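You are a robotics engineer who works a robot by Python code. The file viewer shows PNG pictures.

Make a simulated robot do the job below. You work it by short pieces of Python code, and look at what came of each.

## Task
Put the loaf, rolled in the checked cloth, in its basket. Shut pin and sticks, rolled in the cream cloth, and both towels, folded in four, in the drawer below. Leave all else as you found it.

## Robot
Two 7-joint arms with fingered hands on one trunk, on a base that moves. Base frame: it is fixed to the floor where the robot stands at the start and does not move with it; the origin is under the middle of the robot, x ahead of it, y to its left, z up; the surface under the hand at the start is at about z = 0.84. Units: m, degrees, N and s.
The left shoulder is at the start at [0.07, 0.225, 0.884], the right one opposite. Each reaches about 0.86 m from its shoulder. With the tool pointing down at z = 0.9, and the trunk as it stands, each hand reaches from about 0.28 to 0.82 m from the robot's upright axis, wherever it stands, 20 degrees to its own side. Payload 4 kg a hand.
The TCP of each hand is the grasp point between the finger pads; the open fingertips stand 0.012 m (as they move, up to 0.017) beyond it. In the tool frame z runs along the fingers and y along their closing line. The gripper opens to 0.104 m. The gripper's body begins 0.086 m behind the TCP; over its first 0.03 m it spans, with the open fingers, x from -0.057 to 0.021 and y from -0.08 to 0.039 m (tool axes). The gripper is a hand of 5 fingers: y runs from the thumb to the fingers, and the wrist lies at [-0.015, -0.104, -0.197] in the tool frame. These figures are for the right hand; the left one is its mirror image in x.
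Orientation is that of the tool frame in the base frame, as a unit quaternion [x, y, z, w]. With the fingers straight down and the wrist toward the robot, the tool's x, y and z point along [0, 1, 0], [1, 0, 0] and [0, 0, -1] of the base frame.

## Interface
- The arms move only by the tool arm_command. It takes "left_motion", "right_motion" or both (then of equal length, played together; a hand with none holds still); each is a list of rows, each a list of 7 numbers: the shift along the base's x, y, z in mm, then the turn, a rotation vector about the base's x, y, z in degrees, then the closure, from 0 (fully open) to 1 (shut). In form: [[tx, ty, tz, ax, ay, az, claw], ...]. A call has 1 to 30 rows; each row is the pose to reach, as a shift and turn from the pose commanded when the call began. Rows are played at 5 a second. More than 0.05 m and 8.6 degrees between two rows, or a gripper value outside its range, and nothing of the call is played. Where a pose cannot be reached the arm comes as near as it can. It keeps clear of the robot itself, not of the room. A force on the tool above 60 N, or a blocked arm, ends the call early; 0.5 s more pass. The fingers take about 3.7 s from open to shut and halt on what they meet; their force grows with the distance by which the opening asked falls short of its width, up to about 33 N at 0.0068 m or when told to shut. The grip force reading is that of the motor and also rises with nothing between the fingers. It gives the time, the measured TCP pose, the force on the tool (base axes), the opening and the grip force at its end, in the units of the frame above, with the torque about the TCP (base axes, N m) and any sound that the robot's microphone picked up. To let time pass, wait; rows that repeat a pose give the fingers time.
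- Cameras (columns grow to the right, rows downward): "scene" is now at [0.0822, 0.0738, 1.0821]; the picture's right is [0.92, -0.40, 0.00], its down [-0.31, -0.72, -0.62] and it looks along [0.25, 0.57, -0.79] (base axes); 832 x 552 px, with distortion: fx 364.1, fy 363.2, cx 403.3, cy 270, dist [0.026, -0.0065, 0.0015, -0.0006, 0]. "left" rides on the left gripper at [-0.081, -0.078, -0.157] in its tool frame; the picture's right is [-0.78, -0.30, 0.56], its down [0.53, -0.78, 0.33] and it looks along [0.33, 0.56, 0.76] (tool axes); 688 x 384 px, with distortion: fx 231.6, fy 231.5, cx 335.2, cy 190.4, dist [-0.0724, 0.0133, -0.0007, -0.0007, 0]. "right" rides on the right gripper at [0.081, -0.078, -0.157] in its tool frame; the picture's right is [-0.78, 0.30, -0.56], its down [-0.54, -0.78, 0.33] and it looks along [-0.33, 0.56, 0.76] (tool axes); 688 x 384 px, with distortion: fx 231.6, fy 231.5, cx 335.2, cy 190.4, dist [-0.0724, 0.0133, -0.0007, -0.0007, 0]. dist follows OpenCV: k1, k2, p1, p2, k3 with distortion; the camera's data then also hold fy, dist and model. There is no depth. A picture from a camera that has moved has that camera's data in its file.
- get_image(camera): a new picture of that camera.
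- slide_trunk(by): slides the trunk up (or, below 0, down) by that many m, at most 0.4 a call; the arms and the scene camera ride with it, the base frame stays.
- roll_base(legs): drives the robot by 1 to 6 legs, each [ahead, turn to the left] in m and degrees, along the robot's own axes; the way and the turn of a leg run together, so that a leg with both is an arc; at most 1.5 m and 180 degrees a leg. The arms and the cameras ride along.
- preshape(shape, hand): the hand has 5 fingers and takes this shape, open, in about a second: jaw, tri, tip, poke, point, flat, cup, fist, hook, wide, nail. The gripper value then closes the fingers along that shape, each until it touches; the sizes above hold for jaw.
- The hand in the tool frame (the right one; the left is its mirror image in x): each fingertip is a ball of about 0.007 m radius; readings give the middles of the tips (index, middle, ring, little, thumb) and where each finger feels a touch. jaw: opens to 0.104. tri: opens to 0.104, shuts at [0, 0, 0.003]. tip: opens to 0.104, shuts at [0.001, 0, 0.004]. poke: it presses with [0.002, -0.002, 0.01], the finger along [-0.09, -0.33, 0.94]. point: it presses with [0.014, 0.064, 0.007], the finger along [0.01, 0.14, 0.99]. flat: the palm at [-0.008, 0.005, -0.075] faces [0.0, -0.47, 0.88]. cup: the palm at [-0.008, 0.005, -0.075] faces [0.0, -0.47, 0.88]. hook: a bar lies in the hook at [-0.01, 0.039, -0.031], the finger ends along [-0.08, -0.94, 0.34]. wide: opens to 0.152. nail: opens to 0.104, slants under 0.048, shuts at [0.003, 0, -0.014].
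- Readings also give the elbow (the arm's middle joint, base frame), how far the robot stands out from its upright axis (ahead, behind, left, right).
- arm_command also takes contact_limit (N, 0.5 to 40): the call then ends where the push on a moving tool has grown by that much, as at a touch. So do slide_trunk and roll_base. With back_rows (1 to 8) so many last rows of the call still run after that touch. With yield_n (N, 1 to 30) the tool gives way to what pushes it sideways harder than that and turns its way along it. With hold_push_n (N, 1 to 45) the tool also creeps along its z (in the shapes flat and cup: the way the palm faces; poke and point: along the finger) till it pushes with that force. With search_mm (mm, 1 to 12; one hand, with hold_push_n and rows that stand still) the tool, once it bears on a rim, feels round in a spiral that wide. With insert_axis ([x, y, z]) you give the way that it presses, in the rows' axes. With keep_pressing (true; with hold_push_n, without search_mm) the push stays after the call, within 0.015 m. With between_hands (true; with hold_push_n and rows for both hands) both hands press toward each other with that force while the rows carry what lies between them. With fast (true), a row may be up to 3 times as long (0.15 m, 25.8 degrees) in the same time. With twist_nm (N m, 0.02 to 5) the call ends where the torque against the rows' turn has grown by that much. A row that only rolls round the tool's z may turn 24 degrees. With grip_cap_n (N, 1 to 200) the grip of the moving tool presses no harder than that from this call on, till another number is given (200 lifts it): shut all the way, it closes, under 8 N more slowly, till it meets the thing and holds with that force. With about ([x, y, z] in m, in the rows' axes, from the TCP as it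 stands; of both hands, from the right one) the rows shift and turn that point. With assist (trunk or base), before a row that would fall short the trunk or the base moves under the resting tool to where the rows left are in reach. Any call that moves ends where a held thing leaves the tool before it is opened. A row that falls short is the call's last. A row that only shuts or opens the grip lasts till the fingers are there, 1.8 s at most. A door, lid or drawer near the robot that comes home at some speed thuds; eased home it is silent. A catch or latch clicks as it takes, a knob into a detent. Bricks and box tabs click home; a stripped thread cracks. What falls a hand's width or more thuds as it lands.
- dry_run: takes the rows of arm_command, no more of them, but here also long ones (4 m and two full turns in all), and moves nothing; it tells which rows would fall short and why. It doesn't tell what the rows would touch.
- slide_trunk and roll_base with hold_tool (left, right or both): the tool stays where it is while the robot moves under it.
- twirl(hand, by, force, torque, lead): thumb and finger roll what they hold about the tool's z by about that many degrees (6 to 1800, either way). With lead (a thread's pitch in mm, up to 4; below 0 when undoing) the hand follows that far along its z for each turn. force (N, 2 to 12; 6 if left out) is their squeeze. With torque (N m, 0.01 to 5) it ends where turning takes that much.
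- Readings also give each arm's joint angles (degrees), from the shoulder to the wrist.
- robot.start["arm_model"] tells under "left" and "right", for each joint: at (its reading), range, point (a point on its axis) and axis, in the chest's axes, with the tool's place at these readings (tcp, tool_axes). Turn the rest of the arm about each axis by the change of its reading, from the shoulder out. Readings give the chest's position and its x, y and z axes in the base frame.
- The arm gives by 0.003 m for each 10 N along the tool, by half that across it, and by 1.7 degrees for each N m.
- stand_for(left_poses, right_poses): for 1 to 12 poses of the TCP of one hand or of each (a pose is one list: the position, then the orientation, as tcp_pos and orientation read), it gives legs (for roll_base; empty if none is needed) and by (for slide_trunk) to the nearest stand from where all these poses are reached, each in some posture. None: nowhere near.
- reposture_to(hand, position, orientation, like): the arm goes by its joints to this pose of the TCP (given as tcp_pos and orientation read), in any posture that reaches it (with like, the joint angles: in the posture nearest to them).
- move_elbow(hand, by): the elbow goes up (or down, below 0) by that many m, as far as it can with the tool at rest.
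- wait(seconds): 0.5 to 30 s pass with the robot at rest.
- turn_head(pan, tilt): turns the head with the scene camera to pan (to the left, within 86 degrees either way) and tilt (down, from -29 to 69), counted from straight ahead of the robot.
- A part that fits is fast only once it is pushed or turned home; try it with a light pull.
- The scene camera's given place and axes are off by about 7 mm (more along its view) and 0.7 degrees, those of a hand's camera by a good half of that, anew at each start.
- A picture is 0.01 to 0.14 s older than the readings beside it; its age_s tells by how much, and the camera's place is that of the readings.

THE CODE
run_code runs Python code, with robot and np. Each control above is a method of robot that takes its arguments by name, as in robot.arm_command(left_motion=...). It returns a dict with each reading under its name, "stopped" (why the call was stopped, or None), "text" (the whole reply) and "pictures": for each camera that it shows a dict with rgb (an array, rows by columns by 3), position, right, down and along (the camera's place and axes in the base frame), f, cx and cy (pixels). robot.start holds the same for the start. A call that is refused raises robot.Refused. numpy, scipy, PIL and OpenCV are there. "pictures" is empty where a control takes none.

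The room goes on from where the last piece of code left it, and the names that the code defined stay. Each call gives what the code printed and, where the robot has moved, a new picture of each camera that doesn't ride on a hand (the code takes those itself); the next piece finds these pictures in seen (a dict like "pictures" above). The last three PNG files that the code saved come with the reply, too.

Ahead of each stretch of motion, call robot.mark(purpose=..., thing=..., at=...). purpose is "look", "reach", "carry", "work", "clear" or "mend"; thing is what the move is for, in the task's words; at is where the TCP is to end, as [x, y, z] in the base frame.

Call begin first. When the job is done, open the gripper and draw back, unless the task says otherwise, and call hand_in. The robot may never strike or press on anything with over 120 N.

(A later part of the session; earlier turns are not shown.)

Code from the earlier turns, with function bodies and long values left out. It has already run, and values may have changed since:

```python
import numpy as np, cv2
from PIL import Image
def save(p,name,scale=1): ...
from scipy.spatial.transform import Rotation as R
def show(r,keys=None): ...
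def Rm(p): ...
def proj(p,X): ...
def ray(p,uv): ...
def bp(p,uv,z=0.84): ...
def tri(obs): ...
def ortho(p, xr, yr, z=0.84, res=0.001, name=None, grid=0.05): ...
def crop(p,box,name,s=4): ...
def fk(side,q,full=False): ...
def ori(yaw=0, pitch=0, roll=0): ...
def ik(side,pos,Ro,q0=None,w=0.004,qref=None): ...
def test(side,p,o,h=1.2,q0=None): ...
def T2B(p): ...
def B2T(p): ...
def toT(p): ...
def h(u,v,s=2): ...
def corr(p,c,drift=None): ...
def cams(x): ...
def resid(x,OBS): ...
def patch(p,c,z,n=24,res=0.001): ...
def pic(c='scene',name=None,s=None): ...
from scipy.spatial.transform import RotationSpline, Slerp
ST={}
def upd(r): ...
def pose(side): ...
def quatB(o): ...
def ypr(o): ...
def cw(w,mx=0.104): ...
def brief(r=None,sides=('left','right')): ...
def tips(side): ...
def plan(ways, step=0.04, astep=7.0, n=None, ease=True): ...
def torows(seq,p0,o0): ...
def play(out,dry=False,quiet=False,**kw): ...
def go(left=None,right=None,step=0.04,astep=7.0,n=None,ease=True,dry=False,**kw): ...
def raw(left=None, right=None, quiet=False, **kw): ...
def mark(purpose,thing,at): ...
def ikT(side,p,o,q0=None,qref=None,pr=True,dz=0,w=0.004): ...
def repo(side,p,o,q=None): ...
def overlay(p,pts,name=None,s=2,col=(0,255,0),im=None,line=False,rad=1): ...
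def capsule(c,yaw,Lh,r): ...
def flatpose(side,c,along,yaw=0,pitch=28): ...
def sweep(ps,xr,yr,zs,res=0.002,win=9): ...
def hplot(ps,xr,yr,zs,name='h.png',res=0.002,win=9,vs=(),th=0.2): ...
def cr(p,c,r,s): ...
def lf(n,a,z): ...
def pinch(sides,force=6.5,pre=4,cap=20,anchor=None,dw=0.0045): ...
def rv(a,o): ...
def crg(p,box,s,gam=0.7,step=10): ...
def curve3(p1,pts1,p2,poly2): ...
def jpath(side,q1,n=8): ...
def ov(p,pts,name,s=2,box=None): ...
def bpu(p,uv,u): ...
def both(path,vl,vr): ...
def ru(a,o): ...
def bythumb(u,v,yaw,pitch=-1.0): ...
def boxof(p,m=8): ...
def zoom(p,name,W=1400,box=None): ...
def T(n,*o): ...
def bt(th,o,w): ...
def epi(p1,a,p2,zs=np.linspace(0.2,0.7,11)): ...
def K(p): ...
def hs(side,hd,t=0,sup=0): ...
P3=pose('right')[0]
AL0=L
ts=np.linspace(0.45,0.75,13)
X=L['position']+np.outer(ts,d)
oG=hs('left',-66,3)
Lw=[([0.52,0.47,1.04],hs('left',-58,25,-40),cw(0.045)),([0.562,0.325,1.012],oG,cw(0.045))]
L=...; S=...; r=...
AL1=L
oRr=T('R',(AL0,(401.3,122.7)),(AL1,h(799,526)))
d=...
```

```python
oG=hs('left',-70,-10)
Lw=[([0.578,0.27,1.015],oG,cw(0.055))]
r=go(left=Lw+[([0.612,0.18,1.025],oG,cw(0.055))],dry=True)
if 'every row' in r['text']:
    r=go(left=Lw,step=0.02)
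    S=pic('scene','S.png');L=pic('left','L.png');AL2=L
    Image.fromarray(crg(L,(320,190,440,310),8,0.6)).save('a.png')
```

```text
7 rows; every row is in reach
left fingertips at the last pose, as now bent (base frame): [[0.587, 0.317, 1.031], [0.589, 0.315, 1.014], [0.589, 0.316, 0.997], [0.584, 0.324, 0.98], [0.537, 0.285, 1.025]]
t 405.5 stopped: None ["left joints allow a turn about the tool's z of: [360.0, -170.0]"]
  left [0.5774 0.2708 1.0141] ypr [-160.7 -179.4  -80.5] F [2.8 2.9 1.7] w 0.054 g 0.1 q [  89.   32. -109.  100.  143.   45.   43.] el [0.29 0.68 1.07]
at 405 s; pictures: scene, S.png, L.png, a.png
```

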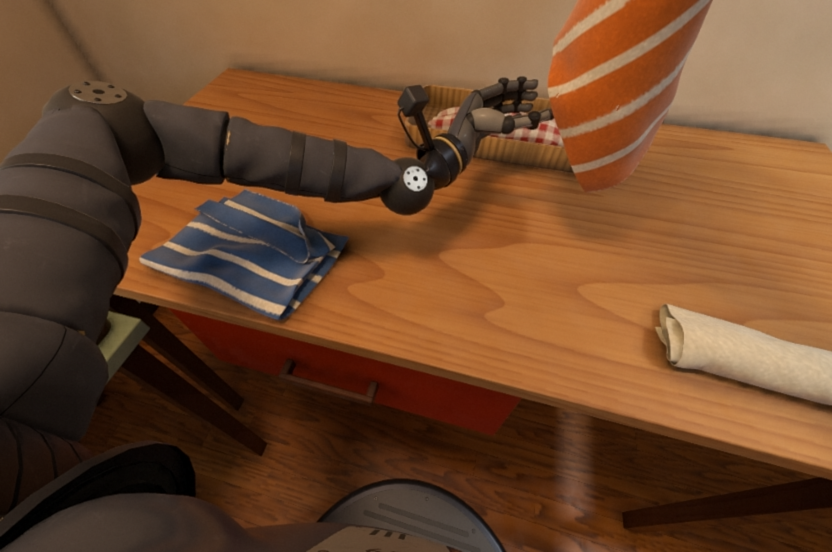

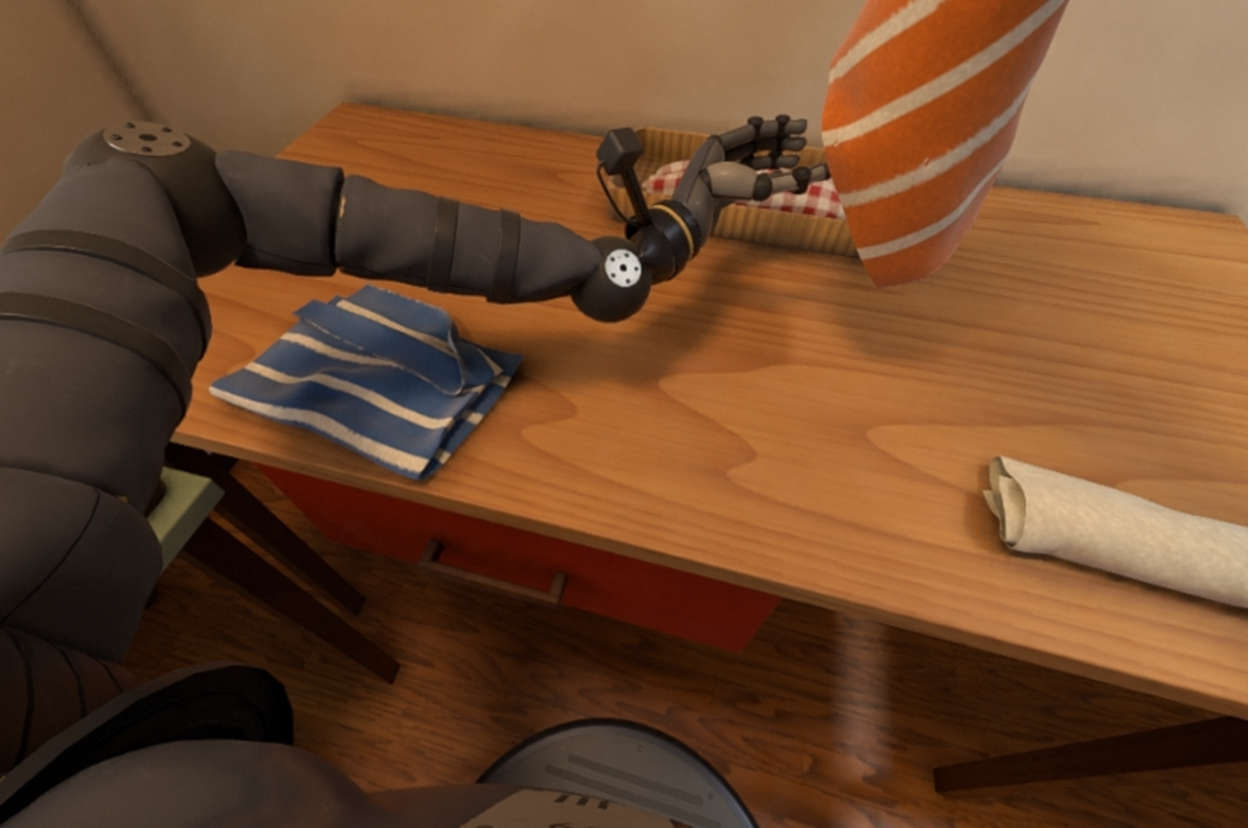

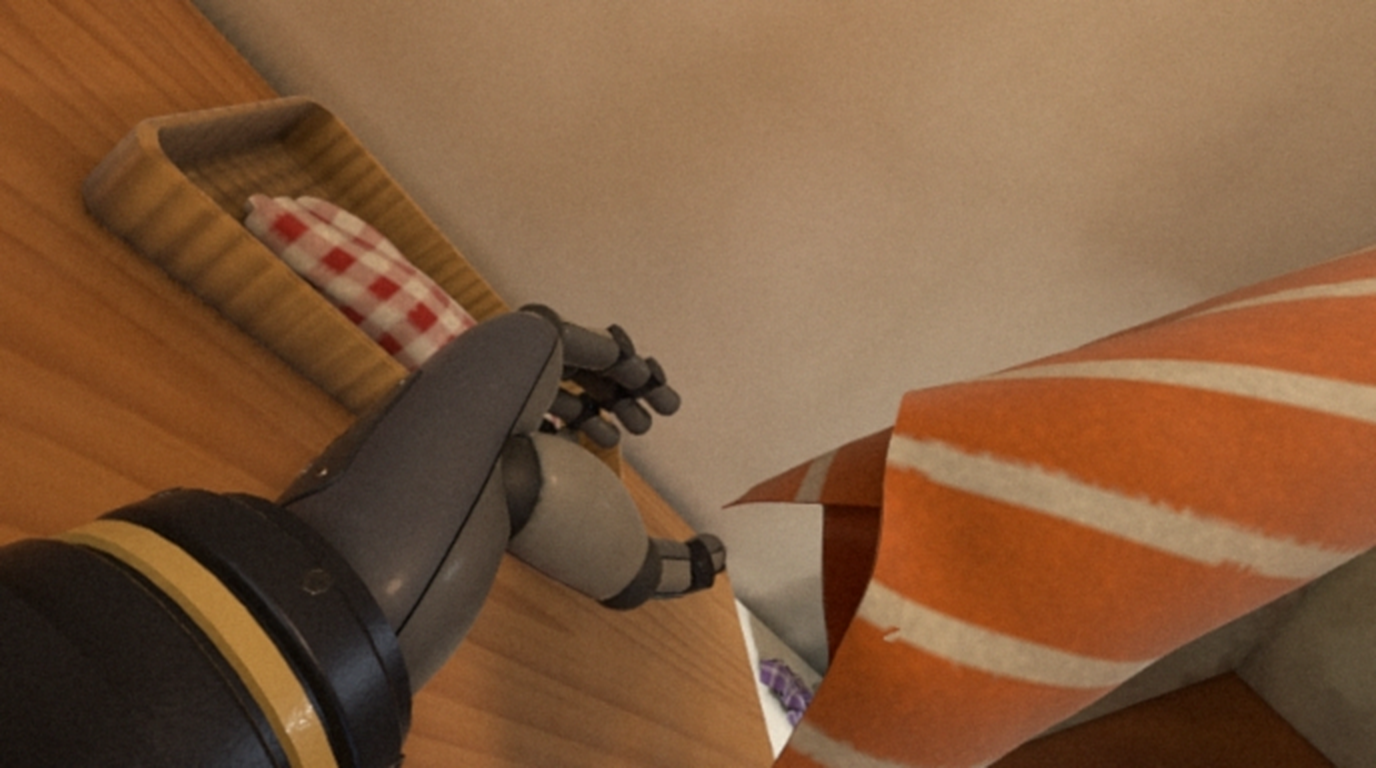

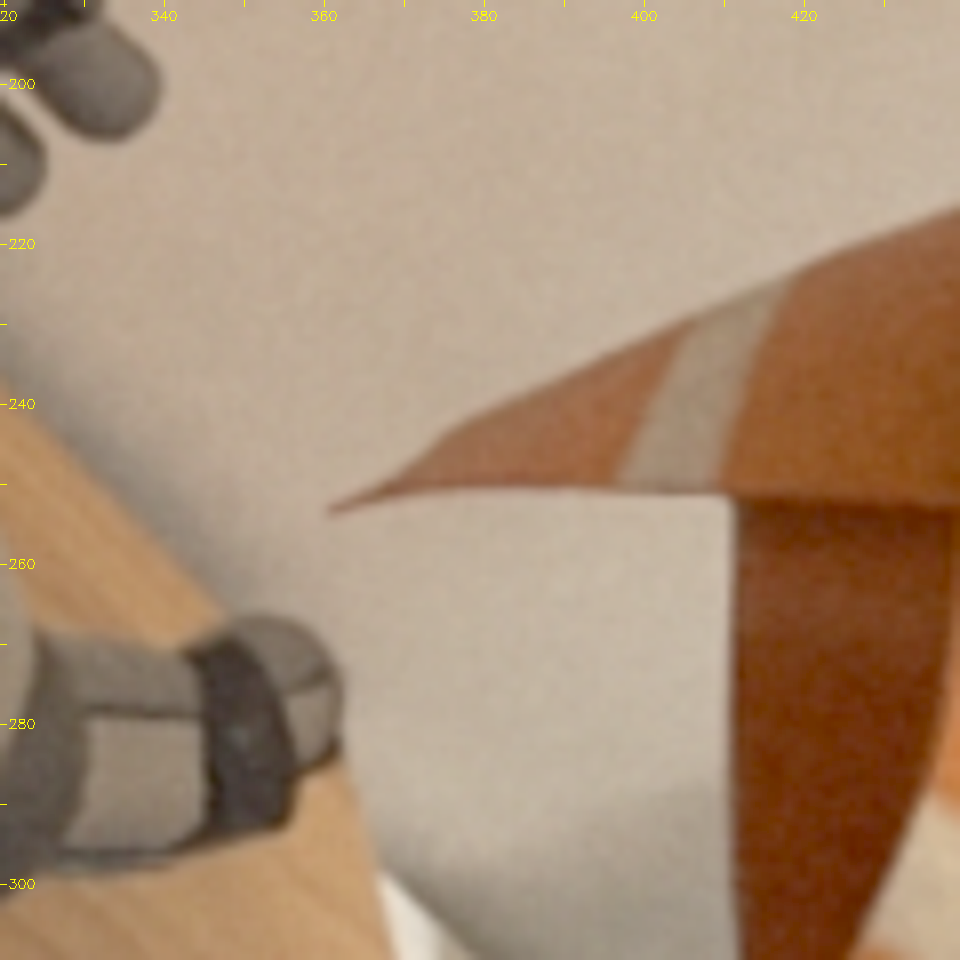

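```python
print(AL2['position'])
obsR=[(AL0,(401.3,122.7)),(AL1,(397,263)),(AL2,(360.5,253.7))];obsS=[(AL0,(397.5,105.5)),(AL1,(433.5,260)),(AL2,(403,250.6))];obsB=[(AL0,(387,102.5)),(AL1,(443.5,235.5)),(AL2,(413,226.5))]
for nm,o in (('R',obsR),('S',obsS),('B',obsB)):
    T(nm,*o);T(nm+'12',*o[1:]);T(nm+'02',o[0],o[2])
for p,a,b in zip((AL0,AL1,AL2),obsR,obsS):
    d1=ray(p,a[1])[0];d2=ray(p,b[1])[0];an=np.arccos(d1@d2);print('ang',an,'pos',np.round(p['position']+d1*0.045/an,3),'elev',np.degrees(np.arcsin(d1[2])))
d=ray(AL2,obsR[2][1])[0]
for t in np.arange(0.2,0.32,0.02): x=AL2['position']+t*d;print(t.round(2),np.round(x,3),np.linalg.norm(x-P3).round(3),np.round((x-pose('left')[0])@pose('left')[1],3))
```

```text
[0.4446 0.4064 1.0669]
R [0.5815 0.2296 1.0168] [0.0027 0.0013 0.0015]
R12 [0.584  0.2247 1.0144] [0.0001 0.0001]
R02 [0.6473 0.1442 0.9906] [0.0011 0.0011]
S [0.5685 0.2248 1.0538] [0.0029 0.0017 0.0012]
S12 [0.5667 0.225  1.0532] [0.0003 0.0003]
S02 [0.574  0.2182 1.053 ] [0.002 0.002]
B [0.5913 0.22   1.0714] [0.0017 0.0011 0.0009]
B12 [0.5966 0.2118 1.0714] [0.0001 0.0001]
B02 [0.5901 0.2219 1.0711] [0.0012 0.0012]
ang 0.06907925999834508 pos [0.647 0.146 0.991] elev -14.716305561428321
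ang 0.14087399092896513 pos [0.608 0.193 1.001] elev -18.339165149534995
ang 0.1737636732836809 pos [0.598 0.206 1.009] elev -12.928642646483016
0.2 [0.563 0.252 1.022] 0.404 [-0.006 -0.02   0.014]
0.22 [0.575 0.236 1.018] 0.407 [ 0.002 -0.014  0.032]
0.24 [0.587 0.221 1.013] 0.412 [ 0.009 -0.008  0.049]
0.26 [0.599 0.205 1.009] 0.417 [ 0.017 -0.002  0.067]
0.28 [0.611 0.19  1.004] 0.423 [0.024 0.004 0.085]
0.3 [0.623 0.174 1.   ] 0.43 [0.032 0.01  0.102]
at 405 s; pictures: none, as the robot has not moved
```

```python
for a,b in (((830,80),(890,450)),((825,140),(890,450)),((825,140),(866,596)),((840,203),(866,596)),((840,203),(795,738)),((860,256),(795,738))): T('e',(S,h(*a,1.5)),(AL2,h(*b)))
for hd,t in ((-55,-25),(-60,-22),(-50,-28)):
    oG=hs('left',hd,t);M=np.array([0.594,0.2155,1.036]);PG=M+0.008*oG[:,2]
    print(np.round(PG,3),'thumb base',np.round(PG+oG@[0,-0.07,-0.09],3),'mid',np.round(PG+oG@[0,-0.05,-0.045],3),'cam',np.round(PG+oG@[-0.081,-0.078,-0.157],3))
    r=go(left=[(PG-0.04*oG[:,2],oG,cw(0.05)),(PG,oG,cw(0.05))],dry=True)
```

```text
e [0.5391 0.2737 1.0891] [0.0011 0.0011]
e [0.5235 0.275  1.0715] [0.019 0.019]
e [0.5023 0.2683 1.0615] [0.0009 0.0009]
e [0.497  0.2481 1.0414] [0.0222 0.0222]
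e [0.4816 0.2449 1.024 ] [0.0009 0.0009]
e [0.4794 0.2148 1.001 ] [0.0164 0.0164]
[0.598 0.21  1.039] thumb base [0.494 0.236 1.001] mid [0.534 0.214 1.02 ] cam [0.433 0.309 1.046]
6 rows; every row is in reach
left fingertips at the last pose, as now bent (base frame): [[0.566, 0.353, 1.047], [0.571, 0.349, 1.032], [0.574, 0.346, 1.015], [0.572, 0.351, 0.996], [0.52, 0.302, 1.041]]
[0.598 0.209 1.039] thumb base [0.495 0.246 1.005] mid [0.534 0.22  1.022] cam [0.442 0.322 1.055]
5 rows; every row is in reach
left fingertips at the last pose, as now bent (base frame): [[0.567, 0.351, 1.047], [0.572, 0.346, 1.031], [0.574, 0.344, 1.014], [0.572, 0.35, 0.995], [0.517, 0.303, 1.041]]
[0.599 0.21  1.04 ] thumb base [0.494 0.226 0.998] mid [0.535 0.208 1.019] cam [0.425 0.295 1.038]
7 rows; every row is in reach
left fingertips at the last pose, as now bent (base frame): [[0.563, 0.356, 1.047], [0.57, 0.351, 1.032], [0.573, 0.349, 1.016], [0.572, 0.353, 0.997], [0.523, 0.301, 1.042]]
at 405 s; pictures: scene
```

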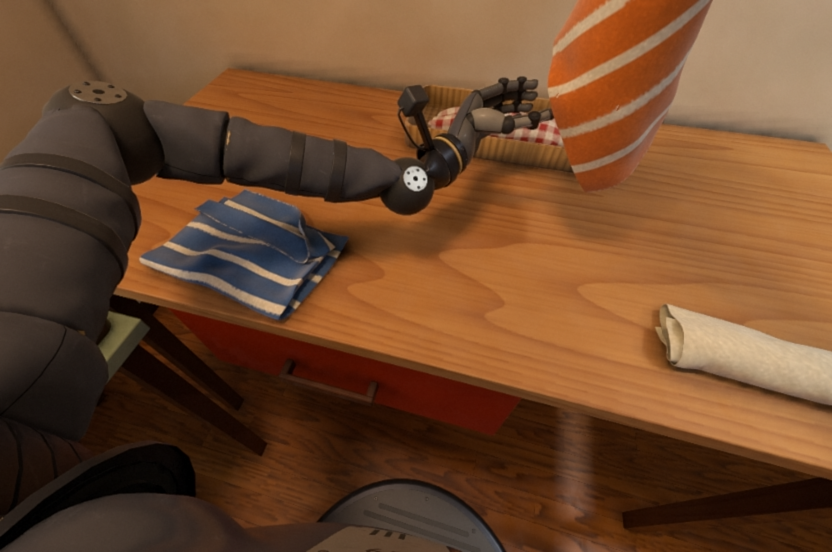

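```python
oG=hs('left',-62,-22);PG=M+0.007*oG[:,2]
mark('reach','orange towel',PG)
r=go(left=[(PG-0.035*oG[:,2]-0.003*oG[:,1],oG,cw(0.048)),(PG,oG,cw(0.046))],step=0.015)
S=pic('scene');L=pic('left');AL3=L
Image.fromarray(crg(L,(290,170,410,290),8,0.6)).save('a.png');print(tips('left'))
```

```text
t 407.3 stopped: None ["left joints allow a turn about the tool's z of: [260.0, -30.0]"]
  left [0.5971 0.2097 1.0393] ypr [-152.5 -179.5  -67.7] F [2.1 2.6 0.6] w 0.0463 g 0.1 q [  82.   16. -103.   88.  142.   60.   44.] el [0.32 0.6  1.03]
[[0.6234 0.223  1.0458]
 [0.6273 0.2177 1.0304]
 [0.6294 0.2152 1.0134]
 [0.6283 0.2211 0.9947]
 [0.5712 0.1929 1.0409]]
at 407 s; pictures: scene, a.png
```

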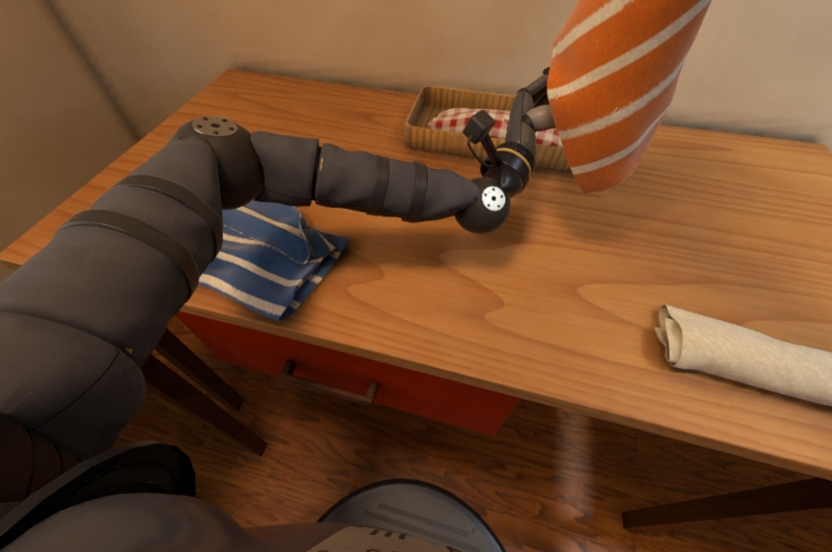

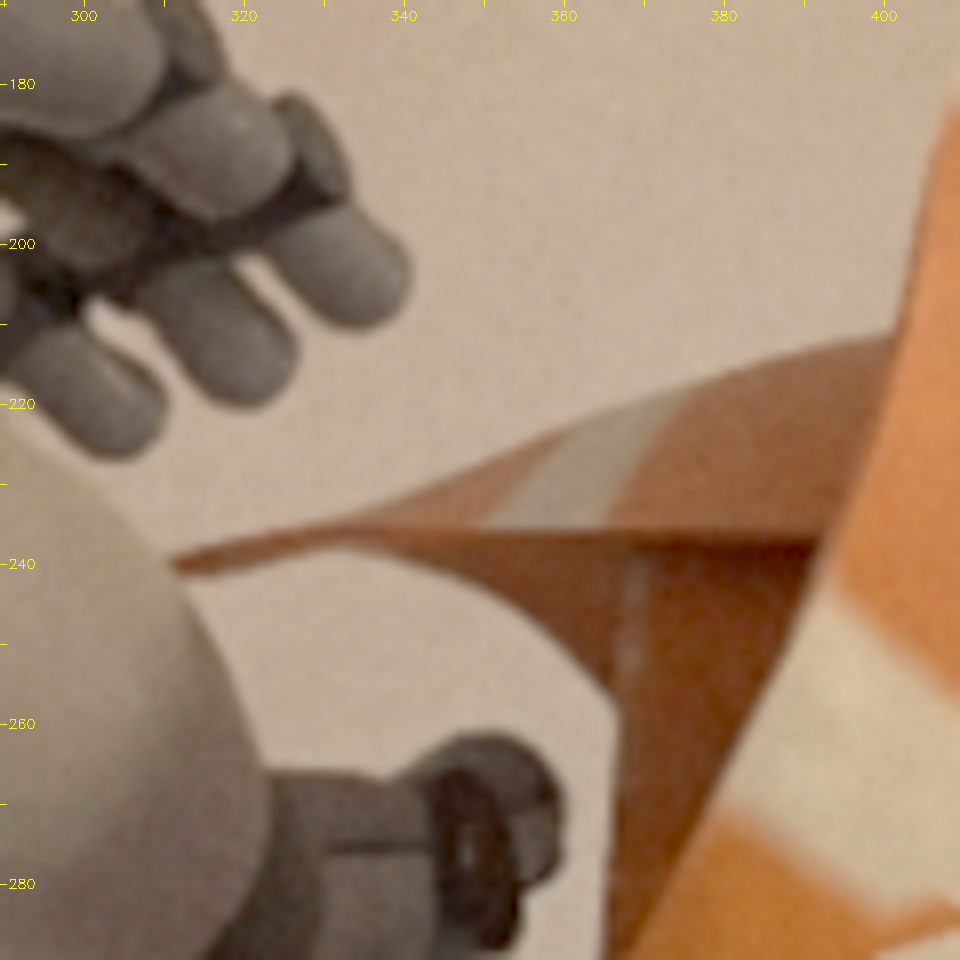

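```python
import inspect
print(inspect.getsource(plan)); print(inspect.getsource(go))
brief()
AL4=pic('left','AL4.png'); AS4=pic('scene','AS4.png'); AR4=pic('right','AR4.png')
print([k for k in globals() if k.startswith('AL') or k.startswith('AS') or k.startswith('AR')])
```

```text
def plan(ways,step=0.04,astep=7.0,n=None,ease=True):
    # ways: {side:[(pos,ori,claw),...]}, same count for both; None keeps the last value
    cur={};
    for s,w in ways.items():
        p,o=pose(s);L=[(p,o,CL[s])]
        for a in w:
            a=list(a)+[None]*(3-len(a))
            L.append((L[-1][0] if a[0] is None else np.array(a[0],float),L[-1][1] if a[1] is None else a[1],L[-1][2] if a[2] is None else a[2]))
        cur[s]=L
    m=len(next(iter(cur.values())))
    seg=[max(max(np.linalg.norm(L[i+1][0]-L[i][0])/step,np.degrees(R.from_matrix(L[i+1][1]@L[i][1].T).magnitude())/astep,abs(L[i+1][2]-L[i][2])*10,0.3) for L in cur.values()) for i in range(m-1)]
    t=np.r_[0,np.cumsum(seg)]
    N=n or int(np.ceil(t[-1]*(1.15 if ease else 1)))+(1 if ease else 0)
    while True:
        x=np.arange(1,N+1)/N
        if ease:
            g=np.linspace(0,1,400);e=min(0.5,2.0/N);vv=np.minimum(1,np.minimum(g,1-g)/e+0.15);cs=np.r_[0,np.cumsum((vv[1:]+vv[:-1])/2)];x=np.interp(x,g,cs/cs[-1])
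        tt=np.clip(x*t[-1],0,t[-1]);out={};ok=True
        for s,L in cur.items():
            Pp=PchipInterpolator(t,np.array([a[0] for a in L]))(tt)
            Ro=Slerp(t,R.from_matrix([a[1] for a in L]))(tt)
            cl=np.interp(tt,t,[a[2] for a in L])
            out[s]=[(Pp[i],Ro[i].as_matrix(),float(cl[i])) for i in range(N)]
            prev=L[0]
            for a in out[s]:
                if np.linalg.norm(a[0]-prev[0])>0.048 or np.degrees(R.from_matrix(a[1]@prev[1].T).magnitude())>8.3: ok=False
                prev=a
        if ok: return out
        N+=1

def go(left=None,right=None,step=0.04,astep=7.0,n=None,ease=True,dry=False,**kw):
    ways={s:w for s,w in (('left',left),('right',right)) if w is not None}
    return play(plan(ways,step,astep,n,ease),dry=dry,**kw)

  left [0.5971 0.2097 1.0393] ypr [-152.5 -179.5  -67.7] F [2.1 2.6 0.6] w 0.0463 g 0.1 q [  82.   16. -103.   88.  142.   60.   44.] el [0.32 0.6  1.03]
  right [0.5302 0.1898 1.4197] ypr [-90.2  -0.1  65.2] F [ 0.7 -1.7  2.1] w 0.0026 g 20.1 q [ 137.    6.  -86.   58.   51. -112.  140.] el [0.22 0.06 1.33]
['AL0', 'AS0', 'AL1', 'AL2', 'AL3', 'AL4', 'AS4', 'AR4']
at 407 s; pictures: AL4.png, AS4.png, AR4.png
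```

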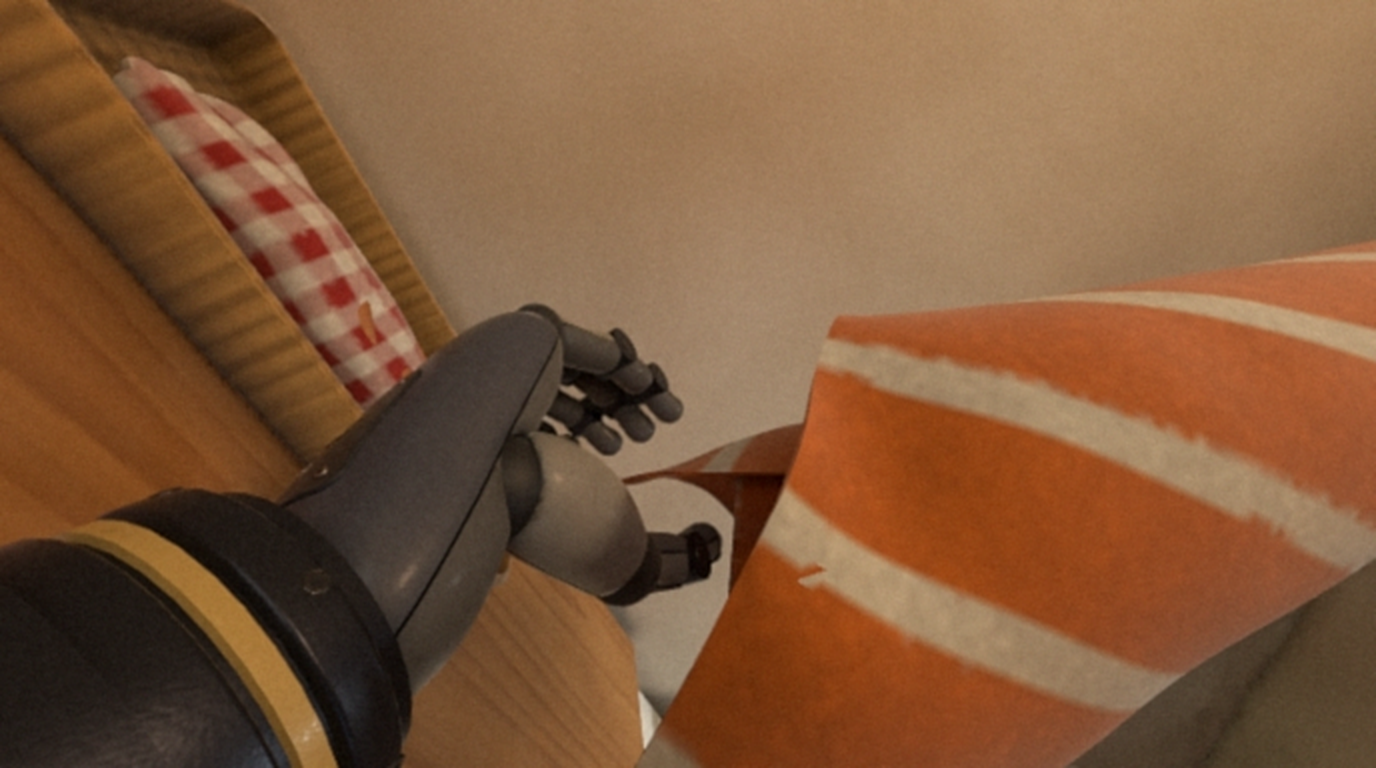

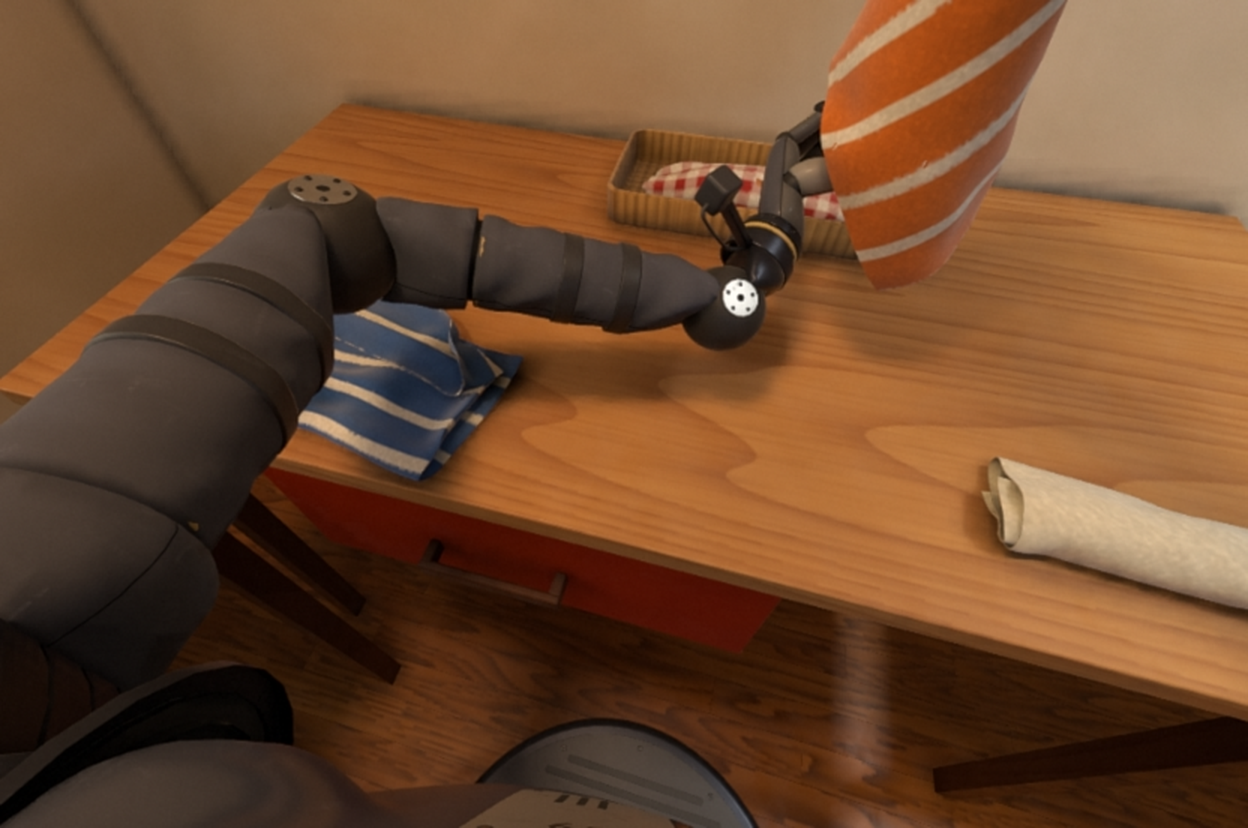

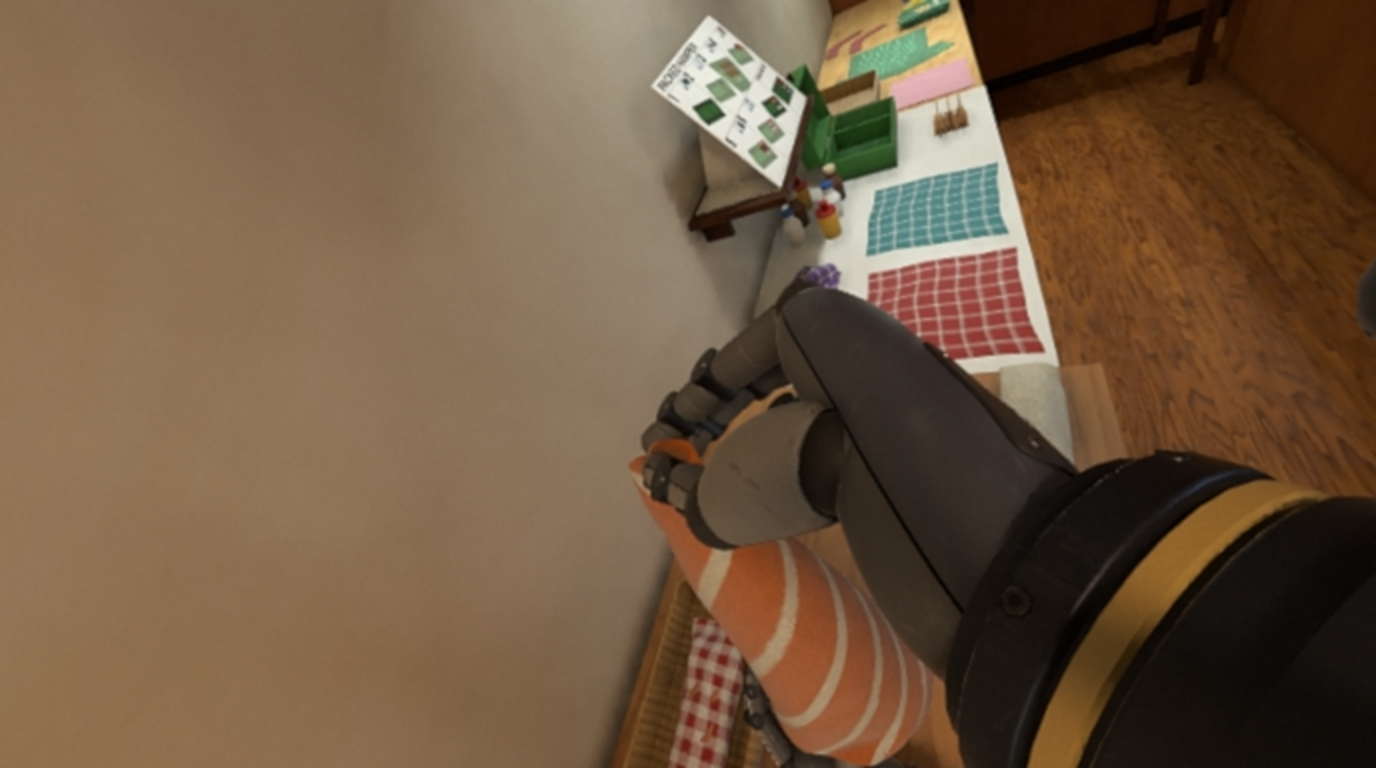

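```python
for n,p in (('a',AL1),('b',AL2),('c',AL4)):
    Image.fromarray(crg(p,(270,150,470,330),5)).save(n+'.png'); print(np.round(p['position'],3))
print(np.round(tips('left'),3))
```

```text
[0.426 0.435 1.102]
[0.445 0.406 1.067]
[0.443 0.332 1.053]
[[0.623 0.223 1.046]
 [0.627 0.218 1.03 ]
 [0.629 0.215 1.013]
 [0.628 0.221 0.995]
 [0.571 0.193 1.041]]
at 407 s; pictures: a.png, b.png, c.png
```

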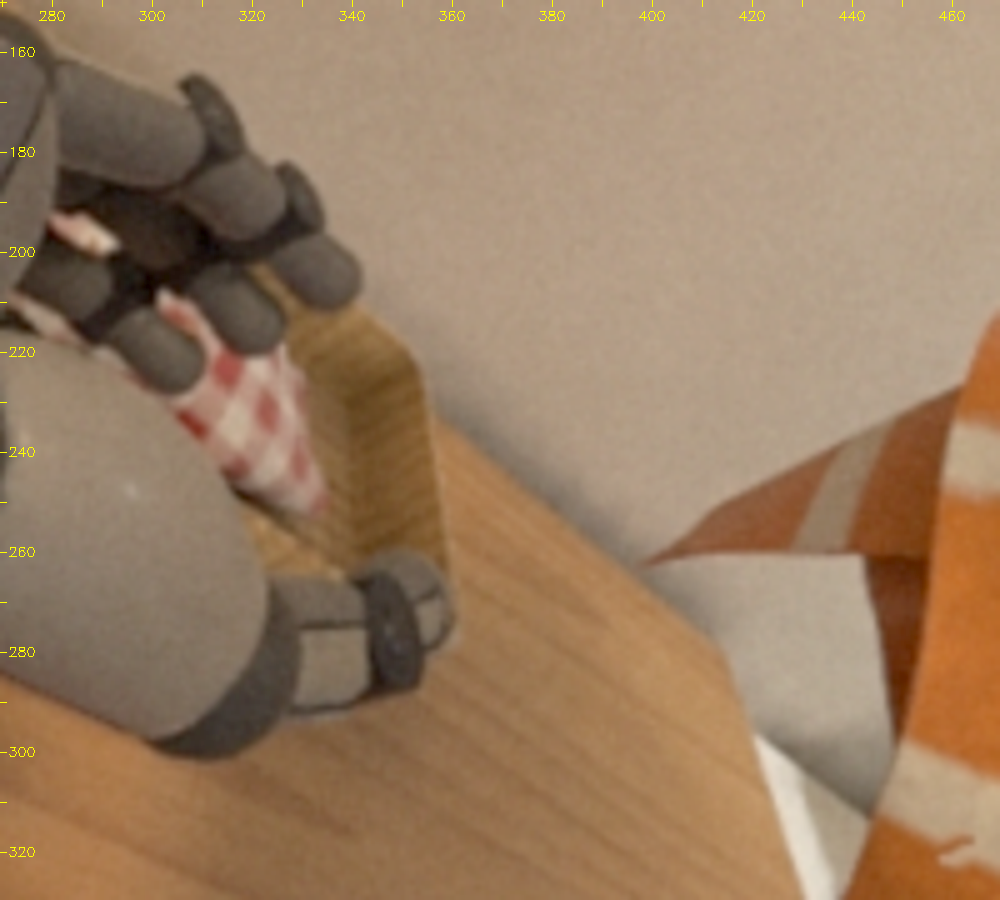

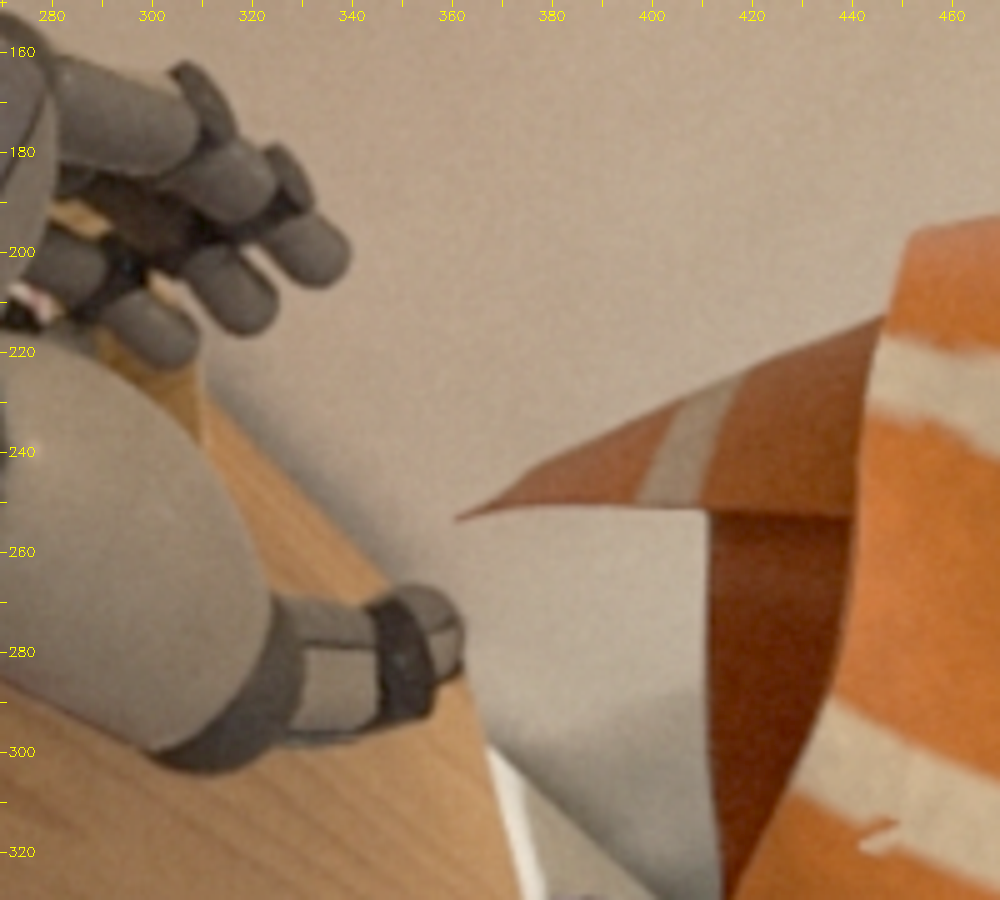

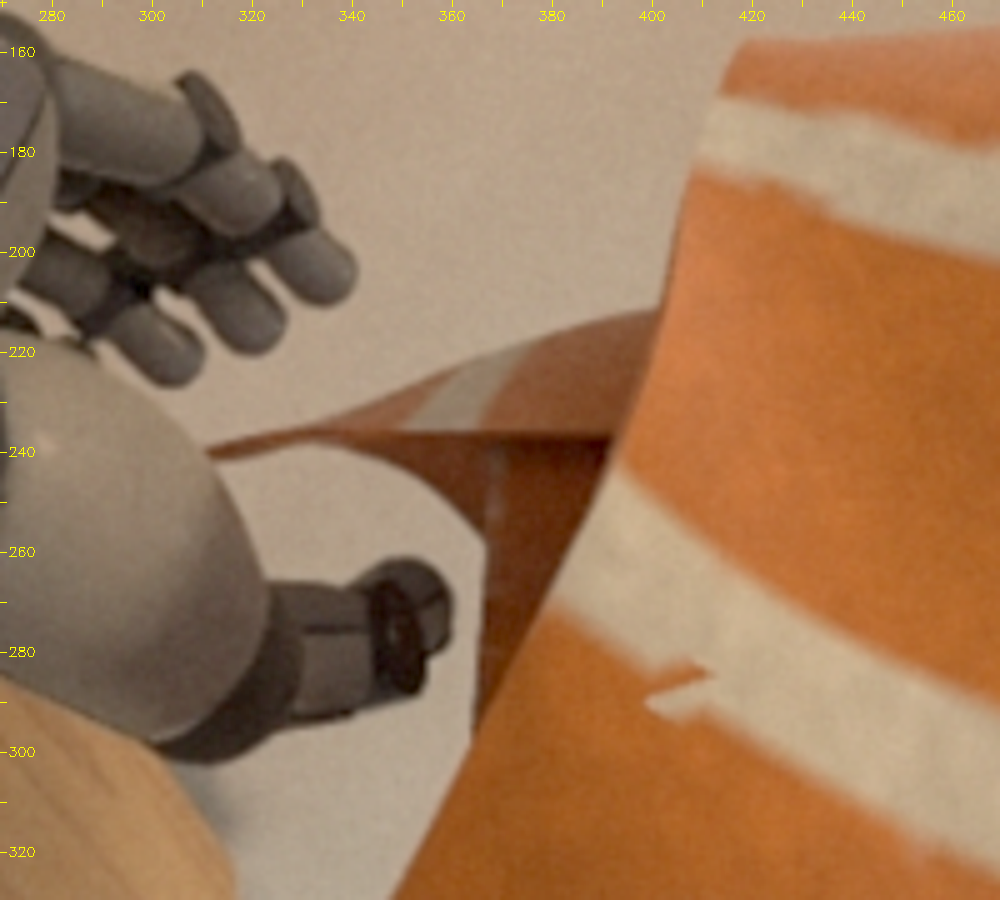

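```python
p,o=pose('left')
X1=T('stripe lo',(AL1,(428,260)),(AL2,(397,250)),(AL4,(351,235.5)))
X2=T('stripe hi',(AL1,(439,260)),(AL2,(409,251)),(AL4,(365,235.5)))
X3=T('tip',(AL1,(398,263)),(AL2,(361,253.5)))
X4=T('tip3',(AL1,(398,263)),(AL2,(361,253.5)),(AL4,(308,241)))
for X in (X1,X2,X3,X4): print(np.round(o.T@(X-p),4), np.round(proj(AL4,X),1))
print(np.round(o,2))
```

```text
stripe lo [0.5687 0.2264 1.0487] [0.0004 0.0005 0.0004]
stripe hi [0.5634 0.2259 1.0581] [0.0004 0.0002 0.0002]
tip [0.5863 0.2212 1.014 ] [0.0004 0.0004]
tip3 [0.5846 0.2233 1.0153] [0.0005 0.0009 0.0011]
[-0.0193 -0.0173 -0.0223] [[350.4 235.4]]
[-0.0287 -0.0222 -0.0206] [[365.2 235.7]]
[ 0.0176 -0.0041 -0.0237] [[305.9 242.3]]
[ 0.0154 -0.0046 -0.0256] [[306.5 241.2]]
[[ 0.18  0.88  0.44]
 [-0.34  0.47 -0.82]
 [-0.93 -0.    0.38]]
at 407 s; pictures: none, as the robot has not moved
```

```python
mark('reach','orange towel',[0.597,0.21,1.039])
r=raw(left=[[0,0,0,cw(0.03)],[0,0,0,cw(0.016)],[0,0,0,1],[0,0,0,1],[0,0,0,1]],grip_cap_n=20)
AL5=pic('left','AL5.png')
print(ST['left_finger touch'] if 'left_finger touch' in ST else [k for k in ST if 'left' in k])
```

```text
t 410.2 stopped: None ['left_mean force: [1.18, 2.39, 0.74]', 'right_mean force: [0.95, -1.46, 2.07]', "left joints allow a turn about the tool's z of: [260.0, -30.0]"]
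  left [0.5976 0.2098 1.0391] ypr [-152.3 -179.6  -67.7] F [1.6 2.1 0.8] w 0.0 g 20.0 q [  82.   16. -103.   88.  142.   60.   44.] el [0.32 0.6  1.03]
['left_tcp_pos', 'left_orientation', 'left_ft_force', 'left_moment', 'left_gripper_width', 'left_grip_force', 'left_shape', 'left_fingertips', 'left_joint angles', 'left_elbow', 'trunk travel left (down, up)', "left joints allow a turn about the tool's z of", 'left_mean force', 'left_touch', 'stopped in row 16 (left hand)', 'stopped in row 9 (left hand)', 'stopped in row 8 (left hand)', 'stopped in row 2 (left hand)']
at 410 s; pictures: scene, AL5.png
```

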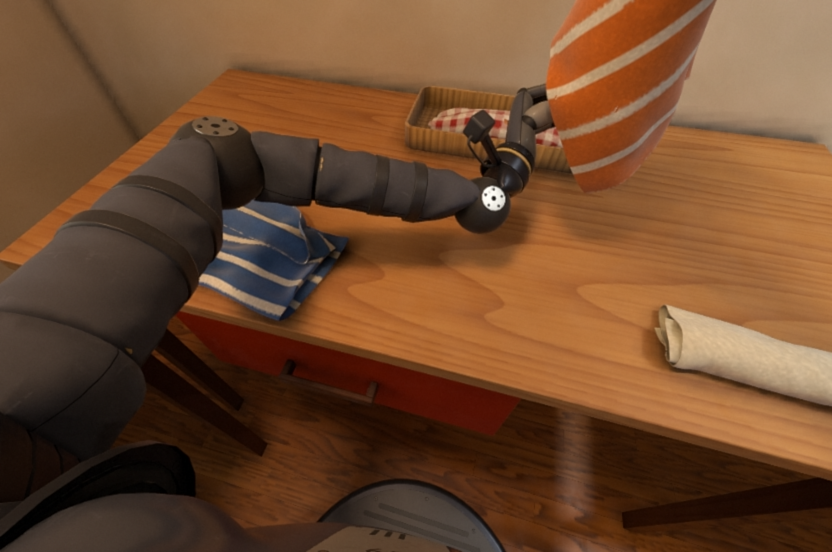

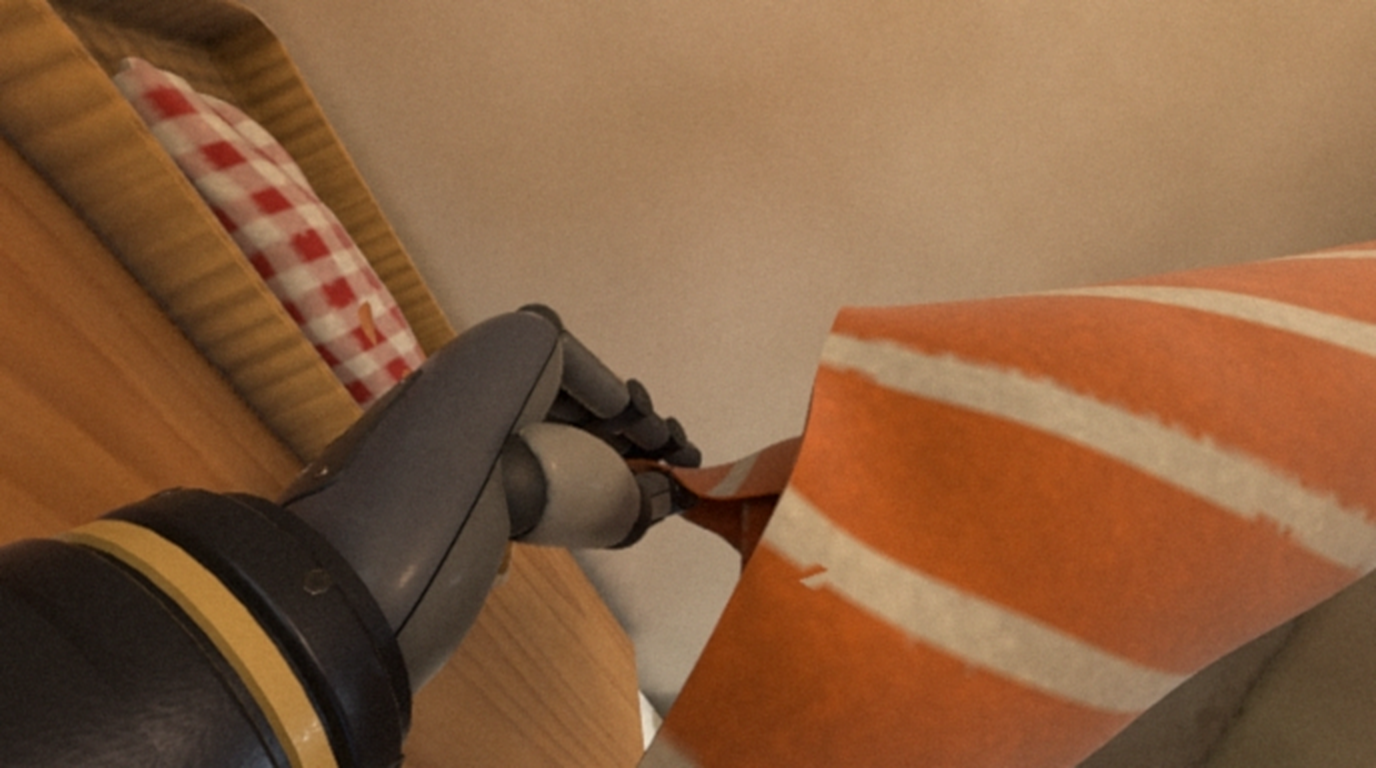

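```python
print(r['text'])
Image.fromarray(crg(AL5,(280,180,420,300),7)).save('a.png')
```

```text
time_s: 410.2
left_tcp_pos: [0.5409, 0.3295, 1.0391]
left_orientation: [0.234, 0.506, -0.351, 0.753]
left_ft_force: [1.1, 2.4, 0.8]
left_mean force: [1.18, 2.39, 0.74]
left_moment: [0.34, -0.05, -0.27]
left_gripper_width: 0.0
left_grip_force: 20.0
left_shape: jaw
left_fingertips: [[-0.0042, 0.0035, 0.0062], [0.0112, 0.0028, 0.0035], [0.0279, -0.0007, 0.0001], [0.0434, 0.0016, -0.0128], [0.002, -0.0068, 0.0044]]
left_joint angles: [82.4, 16.5, -103.0, 88.1, 141.9, 60.3, 43.9]
left_elbow: [0.189, 0.652, 1.035]
right_tcp_pos: [0.4791, 0.2961, 1.4197]
right_orientation: [0.838, 0.087, 0.536, -0.056]
right_ft_force: [0.9, -1.5, 2.0]
right_mean force: [0.95, -1.46, 2.07]
right_moment: [0.18, 0.36, 0.06]
right_gripper_width: 0.0026
right_grip_force: 20.2
right_shape: jaw
right_fingertips: [[0.0026, 0.0077, 0.0038], [-0.0112, 0.0112, 0.0053], [-0.0281, 0.0023, -0.0003], [-0.0423, 0.0054, -0.0125], [-0.0008, -0.0045, 0.0004]]
right_joint angles: [137.4, 5.6, -85.5, 58.4, 50.7, -111.9, 139.8]
right_elbow: [0.201, 0.106, 1.326]
left joints allow a turn about the tool's z of: [260.0, -30.0]
trunk travel left (down, up): [-0.578, 0.362]
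robot x, y, heading: [-0.131, 0.2777, 11.2]
stands out: [0.7, 0.27, 0.37, 0.31]
chest position: [-0.1321, 0.2808, 1.082]
chest axes: [[0.9803, 0.1973, -0.0002], [-0.1973, 0.9803, 0.0], [0.0002, 0.0, 1.0]]
head pan, tilt: [14.9, 52.0]
at 410 s; pictures: a.png
```

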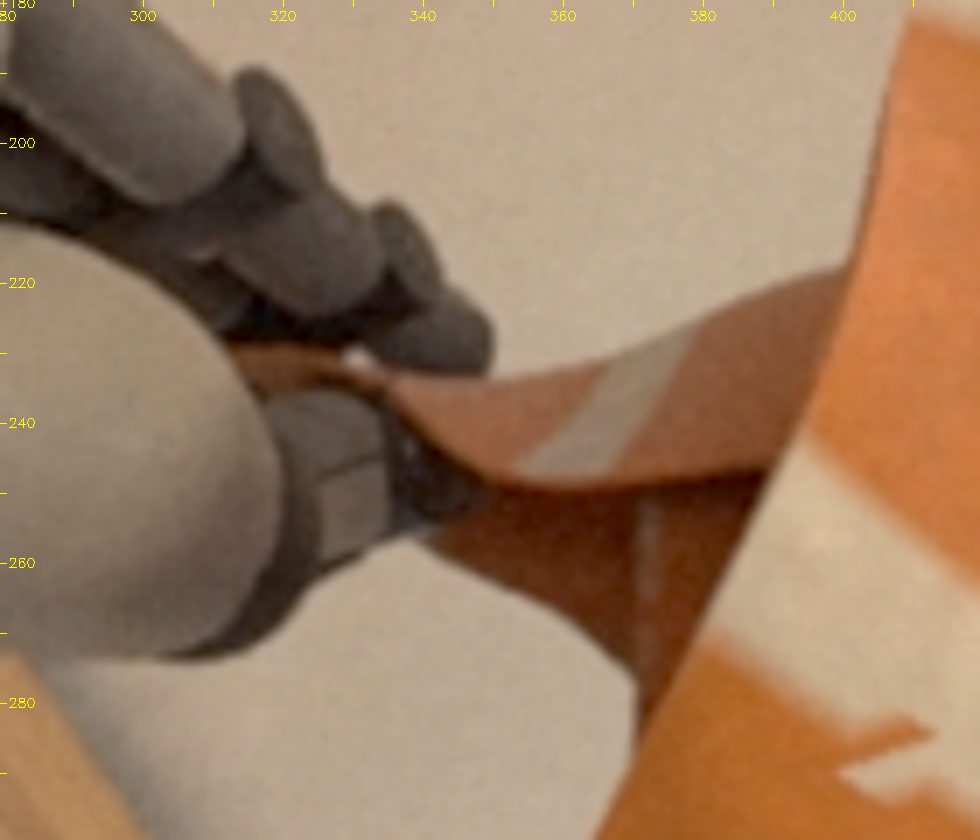

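```python
pL,oL=pose('left');pR,oR=pose('right')
oL1=ori(-10,15); oR1=ru(50,ori(10,15))
M0=(pL+pR)/2; M1=np.array([0.55,0.26,1.21])
d0=(pL-pR);L0=np.linalg.norm(d0);d0/=L0;d1=np.array([0,1,0.]);print(L0)
sl=Slerp([0,1],R.from_matrix([oL,oL1]));sr=Slerp([0,1],R.from_matrix([oR,oR1]))
om=np.arccos(d0@d1)
WL=[];WR=[]
for t in (0.2,0.4,0.6,0.8,1.0):
    d=(np.sin((1-t)*om)*d0+np.sin(t*om)*d1)/np.sin(om);M=M0+(M1-M0)*t;Ln=0.378
    WL.append((M+d*Ln/2,sl(t).as_matrix(),1));WR.append((M-d*Ln/2,sr(t).as_matrix(),1))
ql=np.array(ST['left_joint angles']);qr=np.array(ST['right_joint angles'])
for a,b in zip(WL,WR):
    ql=ikT('left',a[0],a[1],ql,qref=ql);qr=ikT('right',b[0],b[1],qr,qref=qr)
r=go(left=WL,right=WR,dry=True)
```

```text
0.3870286294319841
left [0.592 0.278 1.051] [  99.   31. -113.  101.  154.   47.   29.] err 0.000 0.0 elbow [0.29 0.68 1.12]
right [0.53  0.146 1.4  ] [ 134.   24.  -82.   80.   53. -102.  133.] err 0.000 0.0 elbow [ 0.22 -0.04  1.3 ]
left [0.584 0.34  1.075] [ 128.   33. -138.  106.  162.   31.   28.] err 0.000 0.0 elbow [0.24 0.69 1.25]
right [0.532 0.108 1.369] [129.  40. -78.  93.  57. -87. 122.] err 0.000 0.0 elbow [ 0.2  -0.12  1.25]
left [0.574 0.391 1.111] [ 141.   36. -145.  100.  162.    5.   16.] err 0.008 5.6 elbow [0.19 0.71 1.29]
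right [0.537 0.081 1.324] [121.  53. -75.  98.  65. -69. 105.] err 0.000 0.0 elbow [ 0.18 -0.18  1.2 ]
left [0.563 0.428 1.158] [ 153.   31. -145.   96.  112.  -23.   57.] err 0.000 0.1 elbow [0.15 0.68 1.33]
right [0.543 0.068 1.27 ] [112.  60. -73.  96.  80. -53.  80.] err 0.000 0.0 elbow [ 0.16 -0.2   1.16]
left [0.55  0.449 1.21 ] [ 156.   26. -139.   86.  118.  -45.   36.] err 0.000 0.0 elbow [0.14 0.66 1.35]
right [0.55  0.071 1.21 ] [100.  60. -67.  90. 101. -48.  48.] err 0.000 0.0 elbow [ 0.17 -0.2   1.12]
20 rows; left hand would fall short: row 11, 12, 13, 14, 15, 16, 17, 18, 19, 20 (row 11: joint 3, 5 at its end (1 is at the shoulder); short by 0.009 m and 4.0 degrees; another posture of the arm reaches the last pose; with assist the robot looks for a place from which the rows are in reach)
left fingertips at the last pose, as now bent (base frame): [[0.451, 0.546, 1.206], [0.447, 0.565, 1.207], [0.443, 0.581, 1.21], [0.441, 0.596, 1.223], [0.438, 0.553, 1.204]]
right fingertips at the last pose, as now bent (base frame): [[0.53, 0.19, 1.212], [0.537, 0.183, 1.202], [0.534, 0.168, 1.19], [0.539, 0.15, 1.187], [0.519, 0.184, 1.208]]
at 412 s; pictures: scene
```

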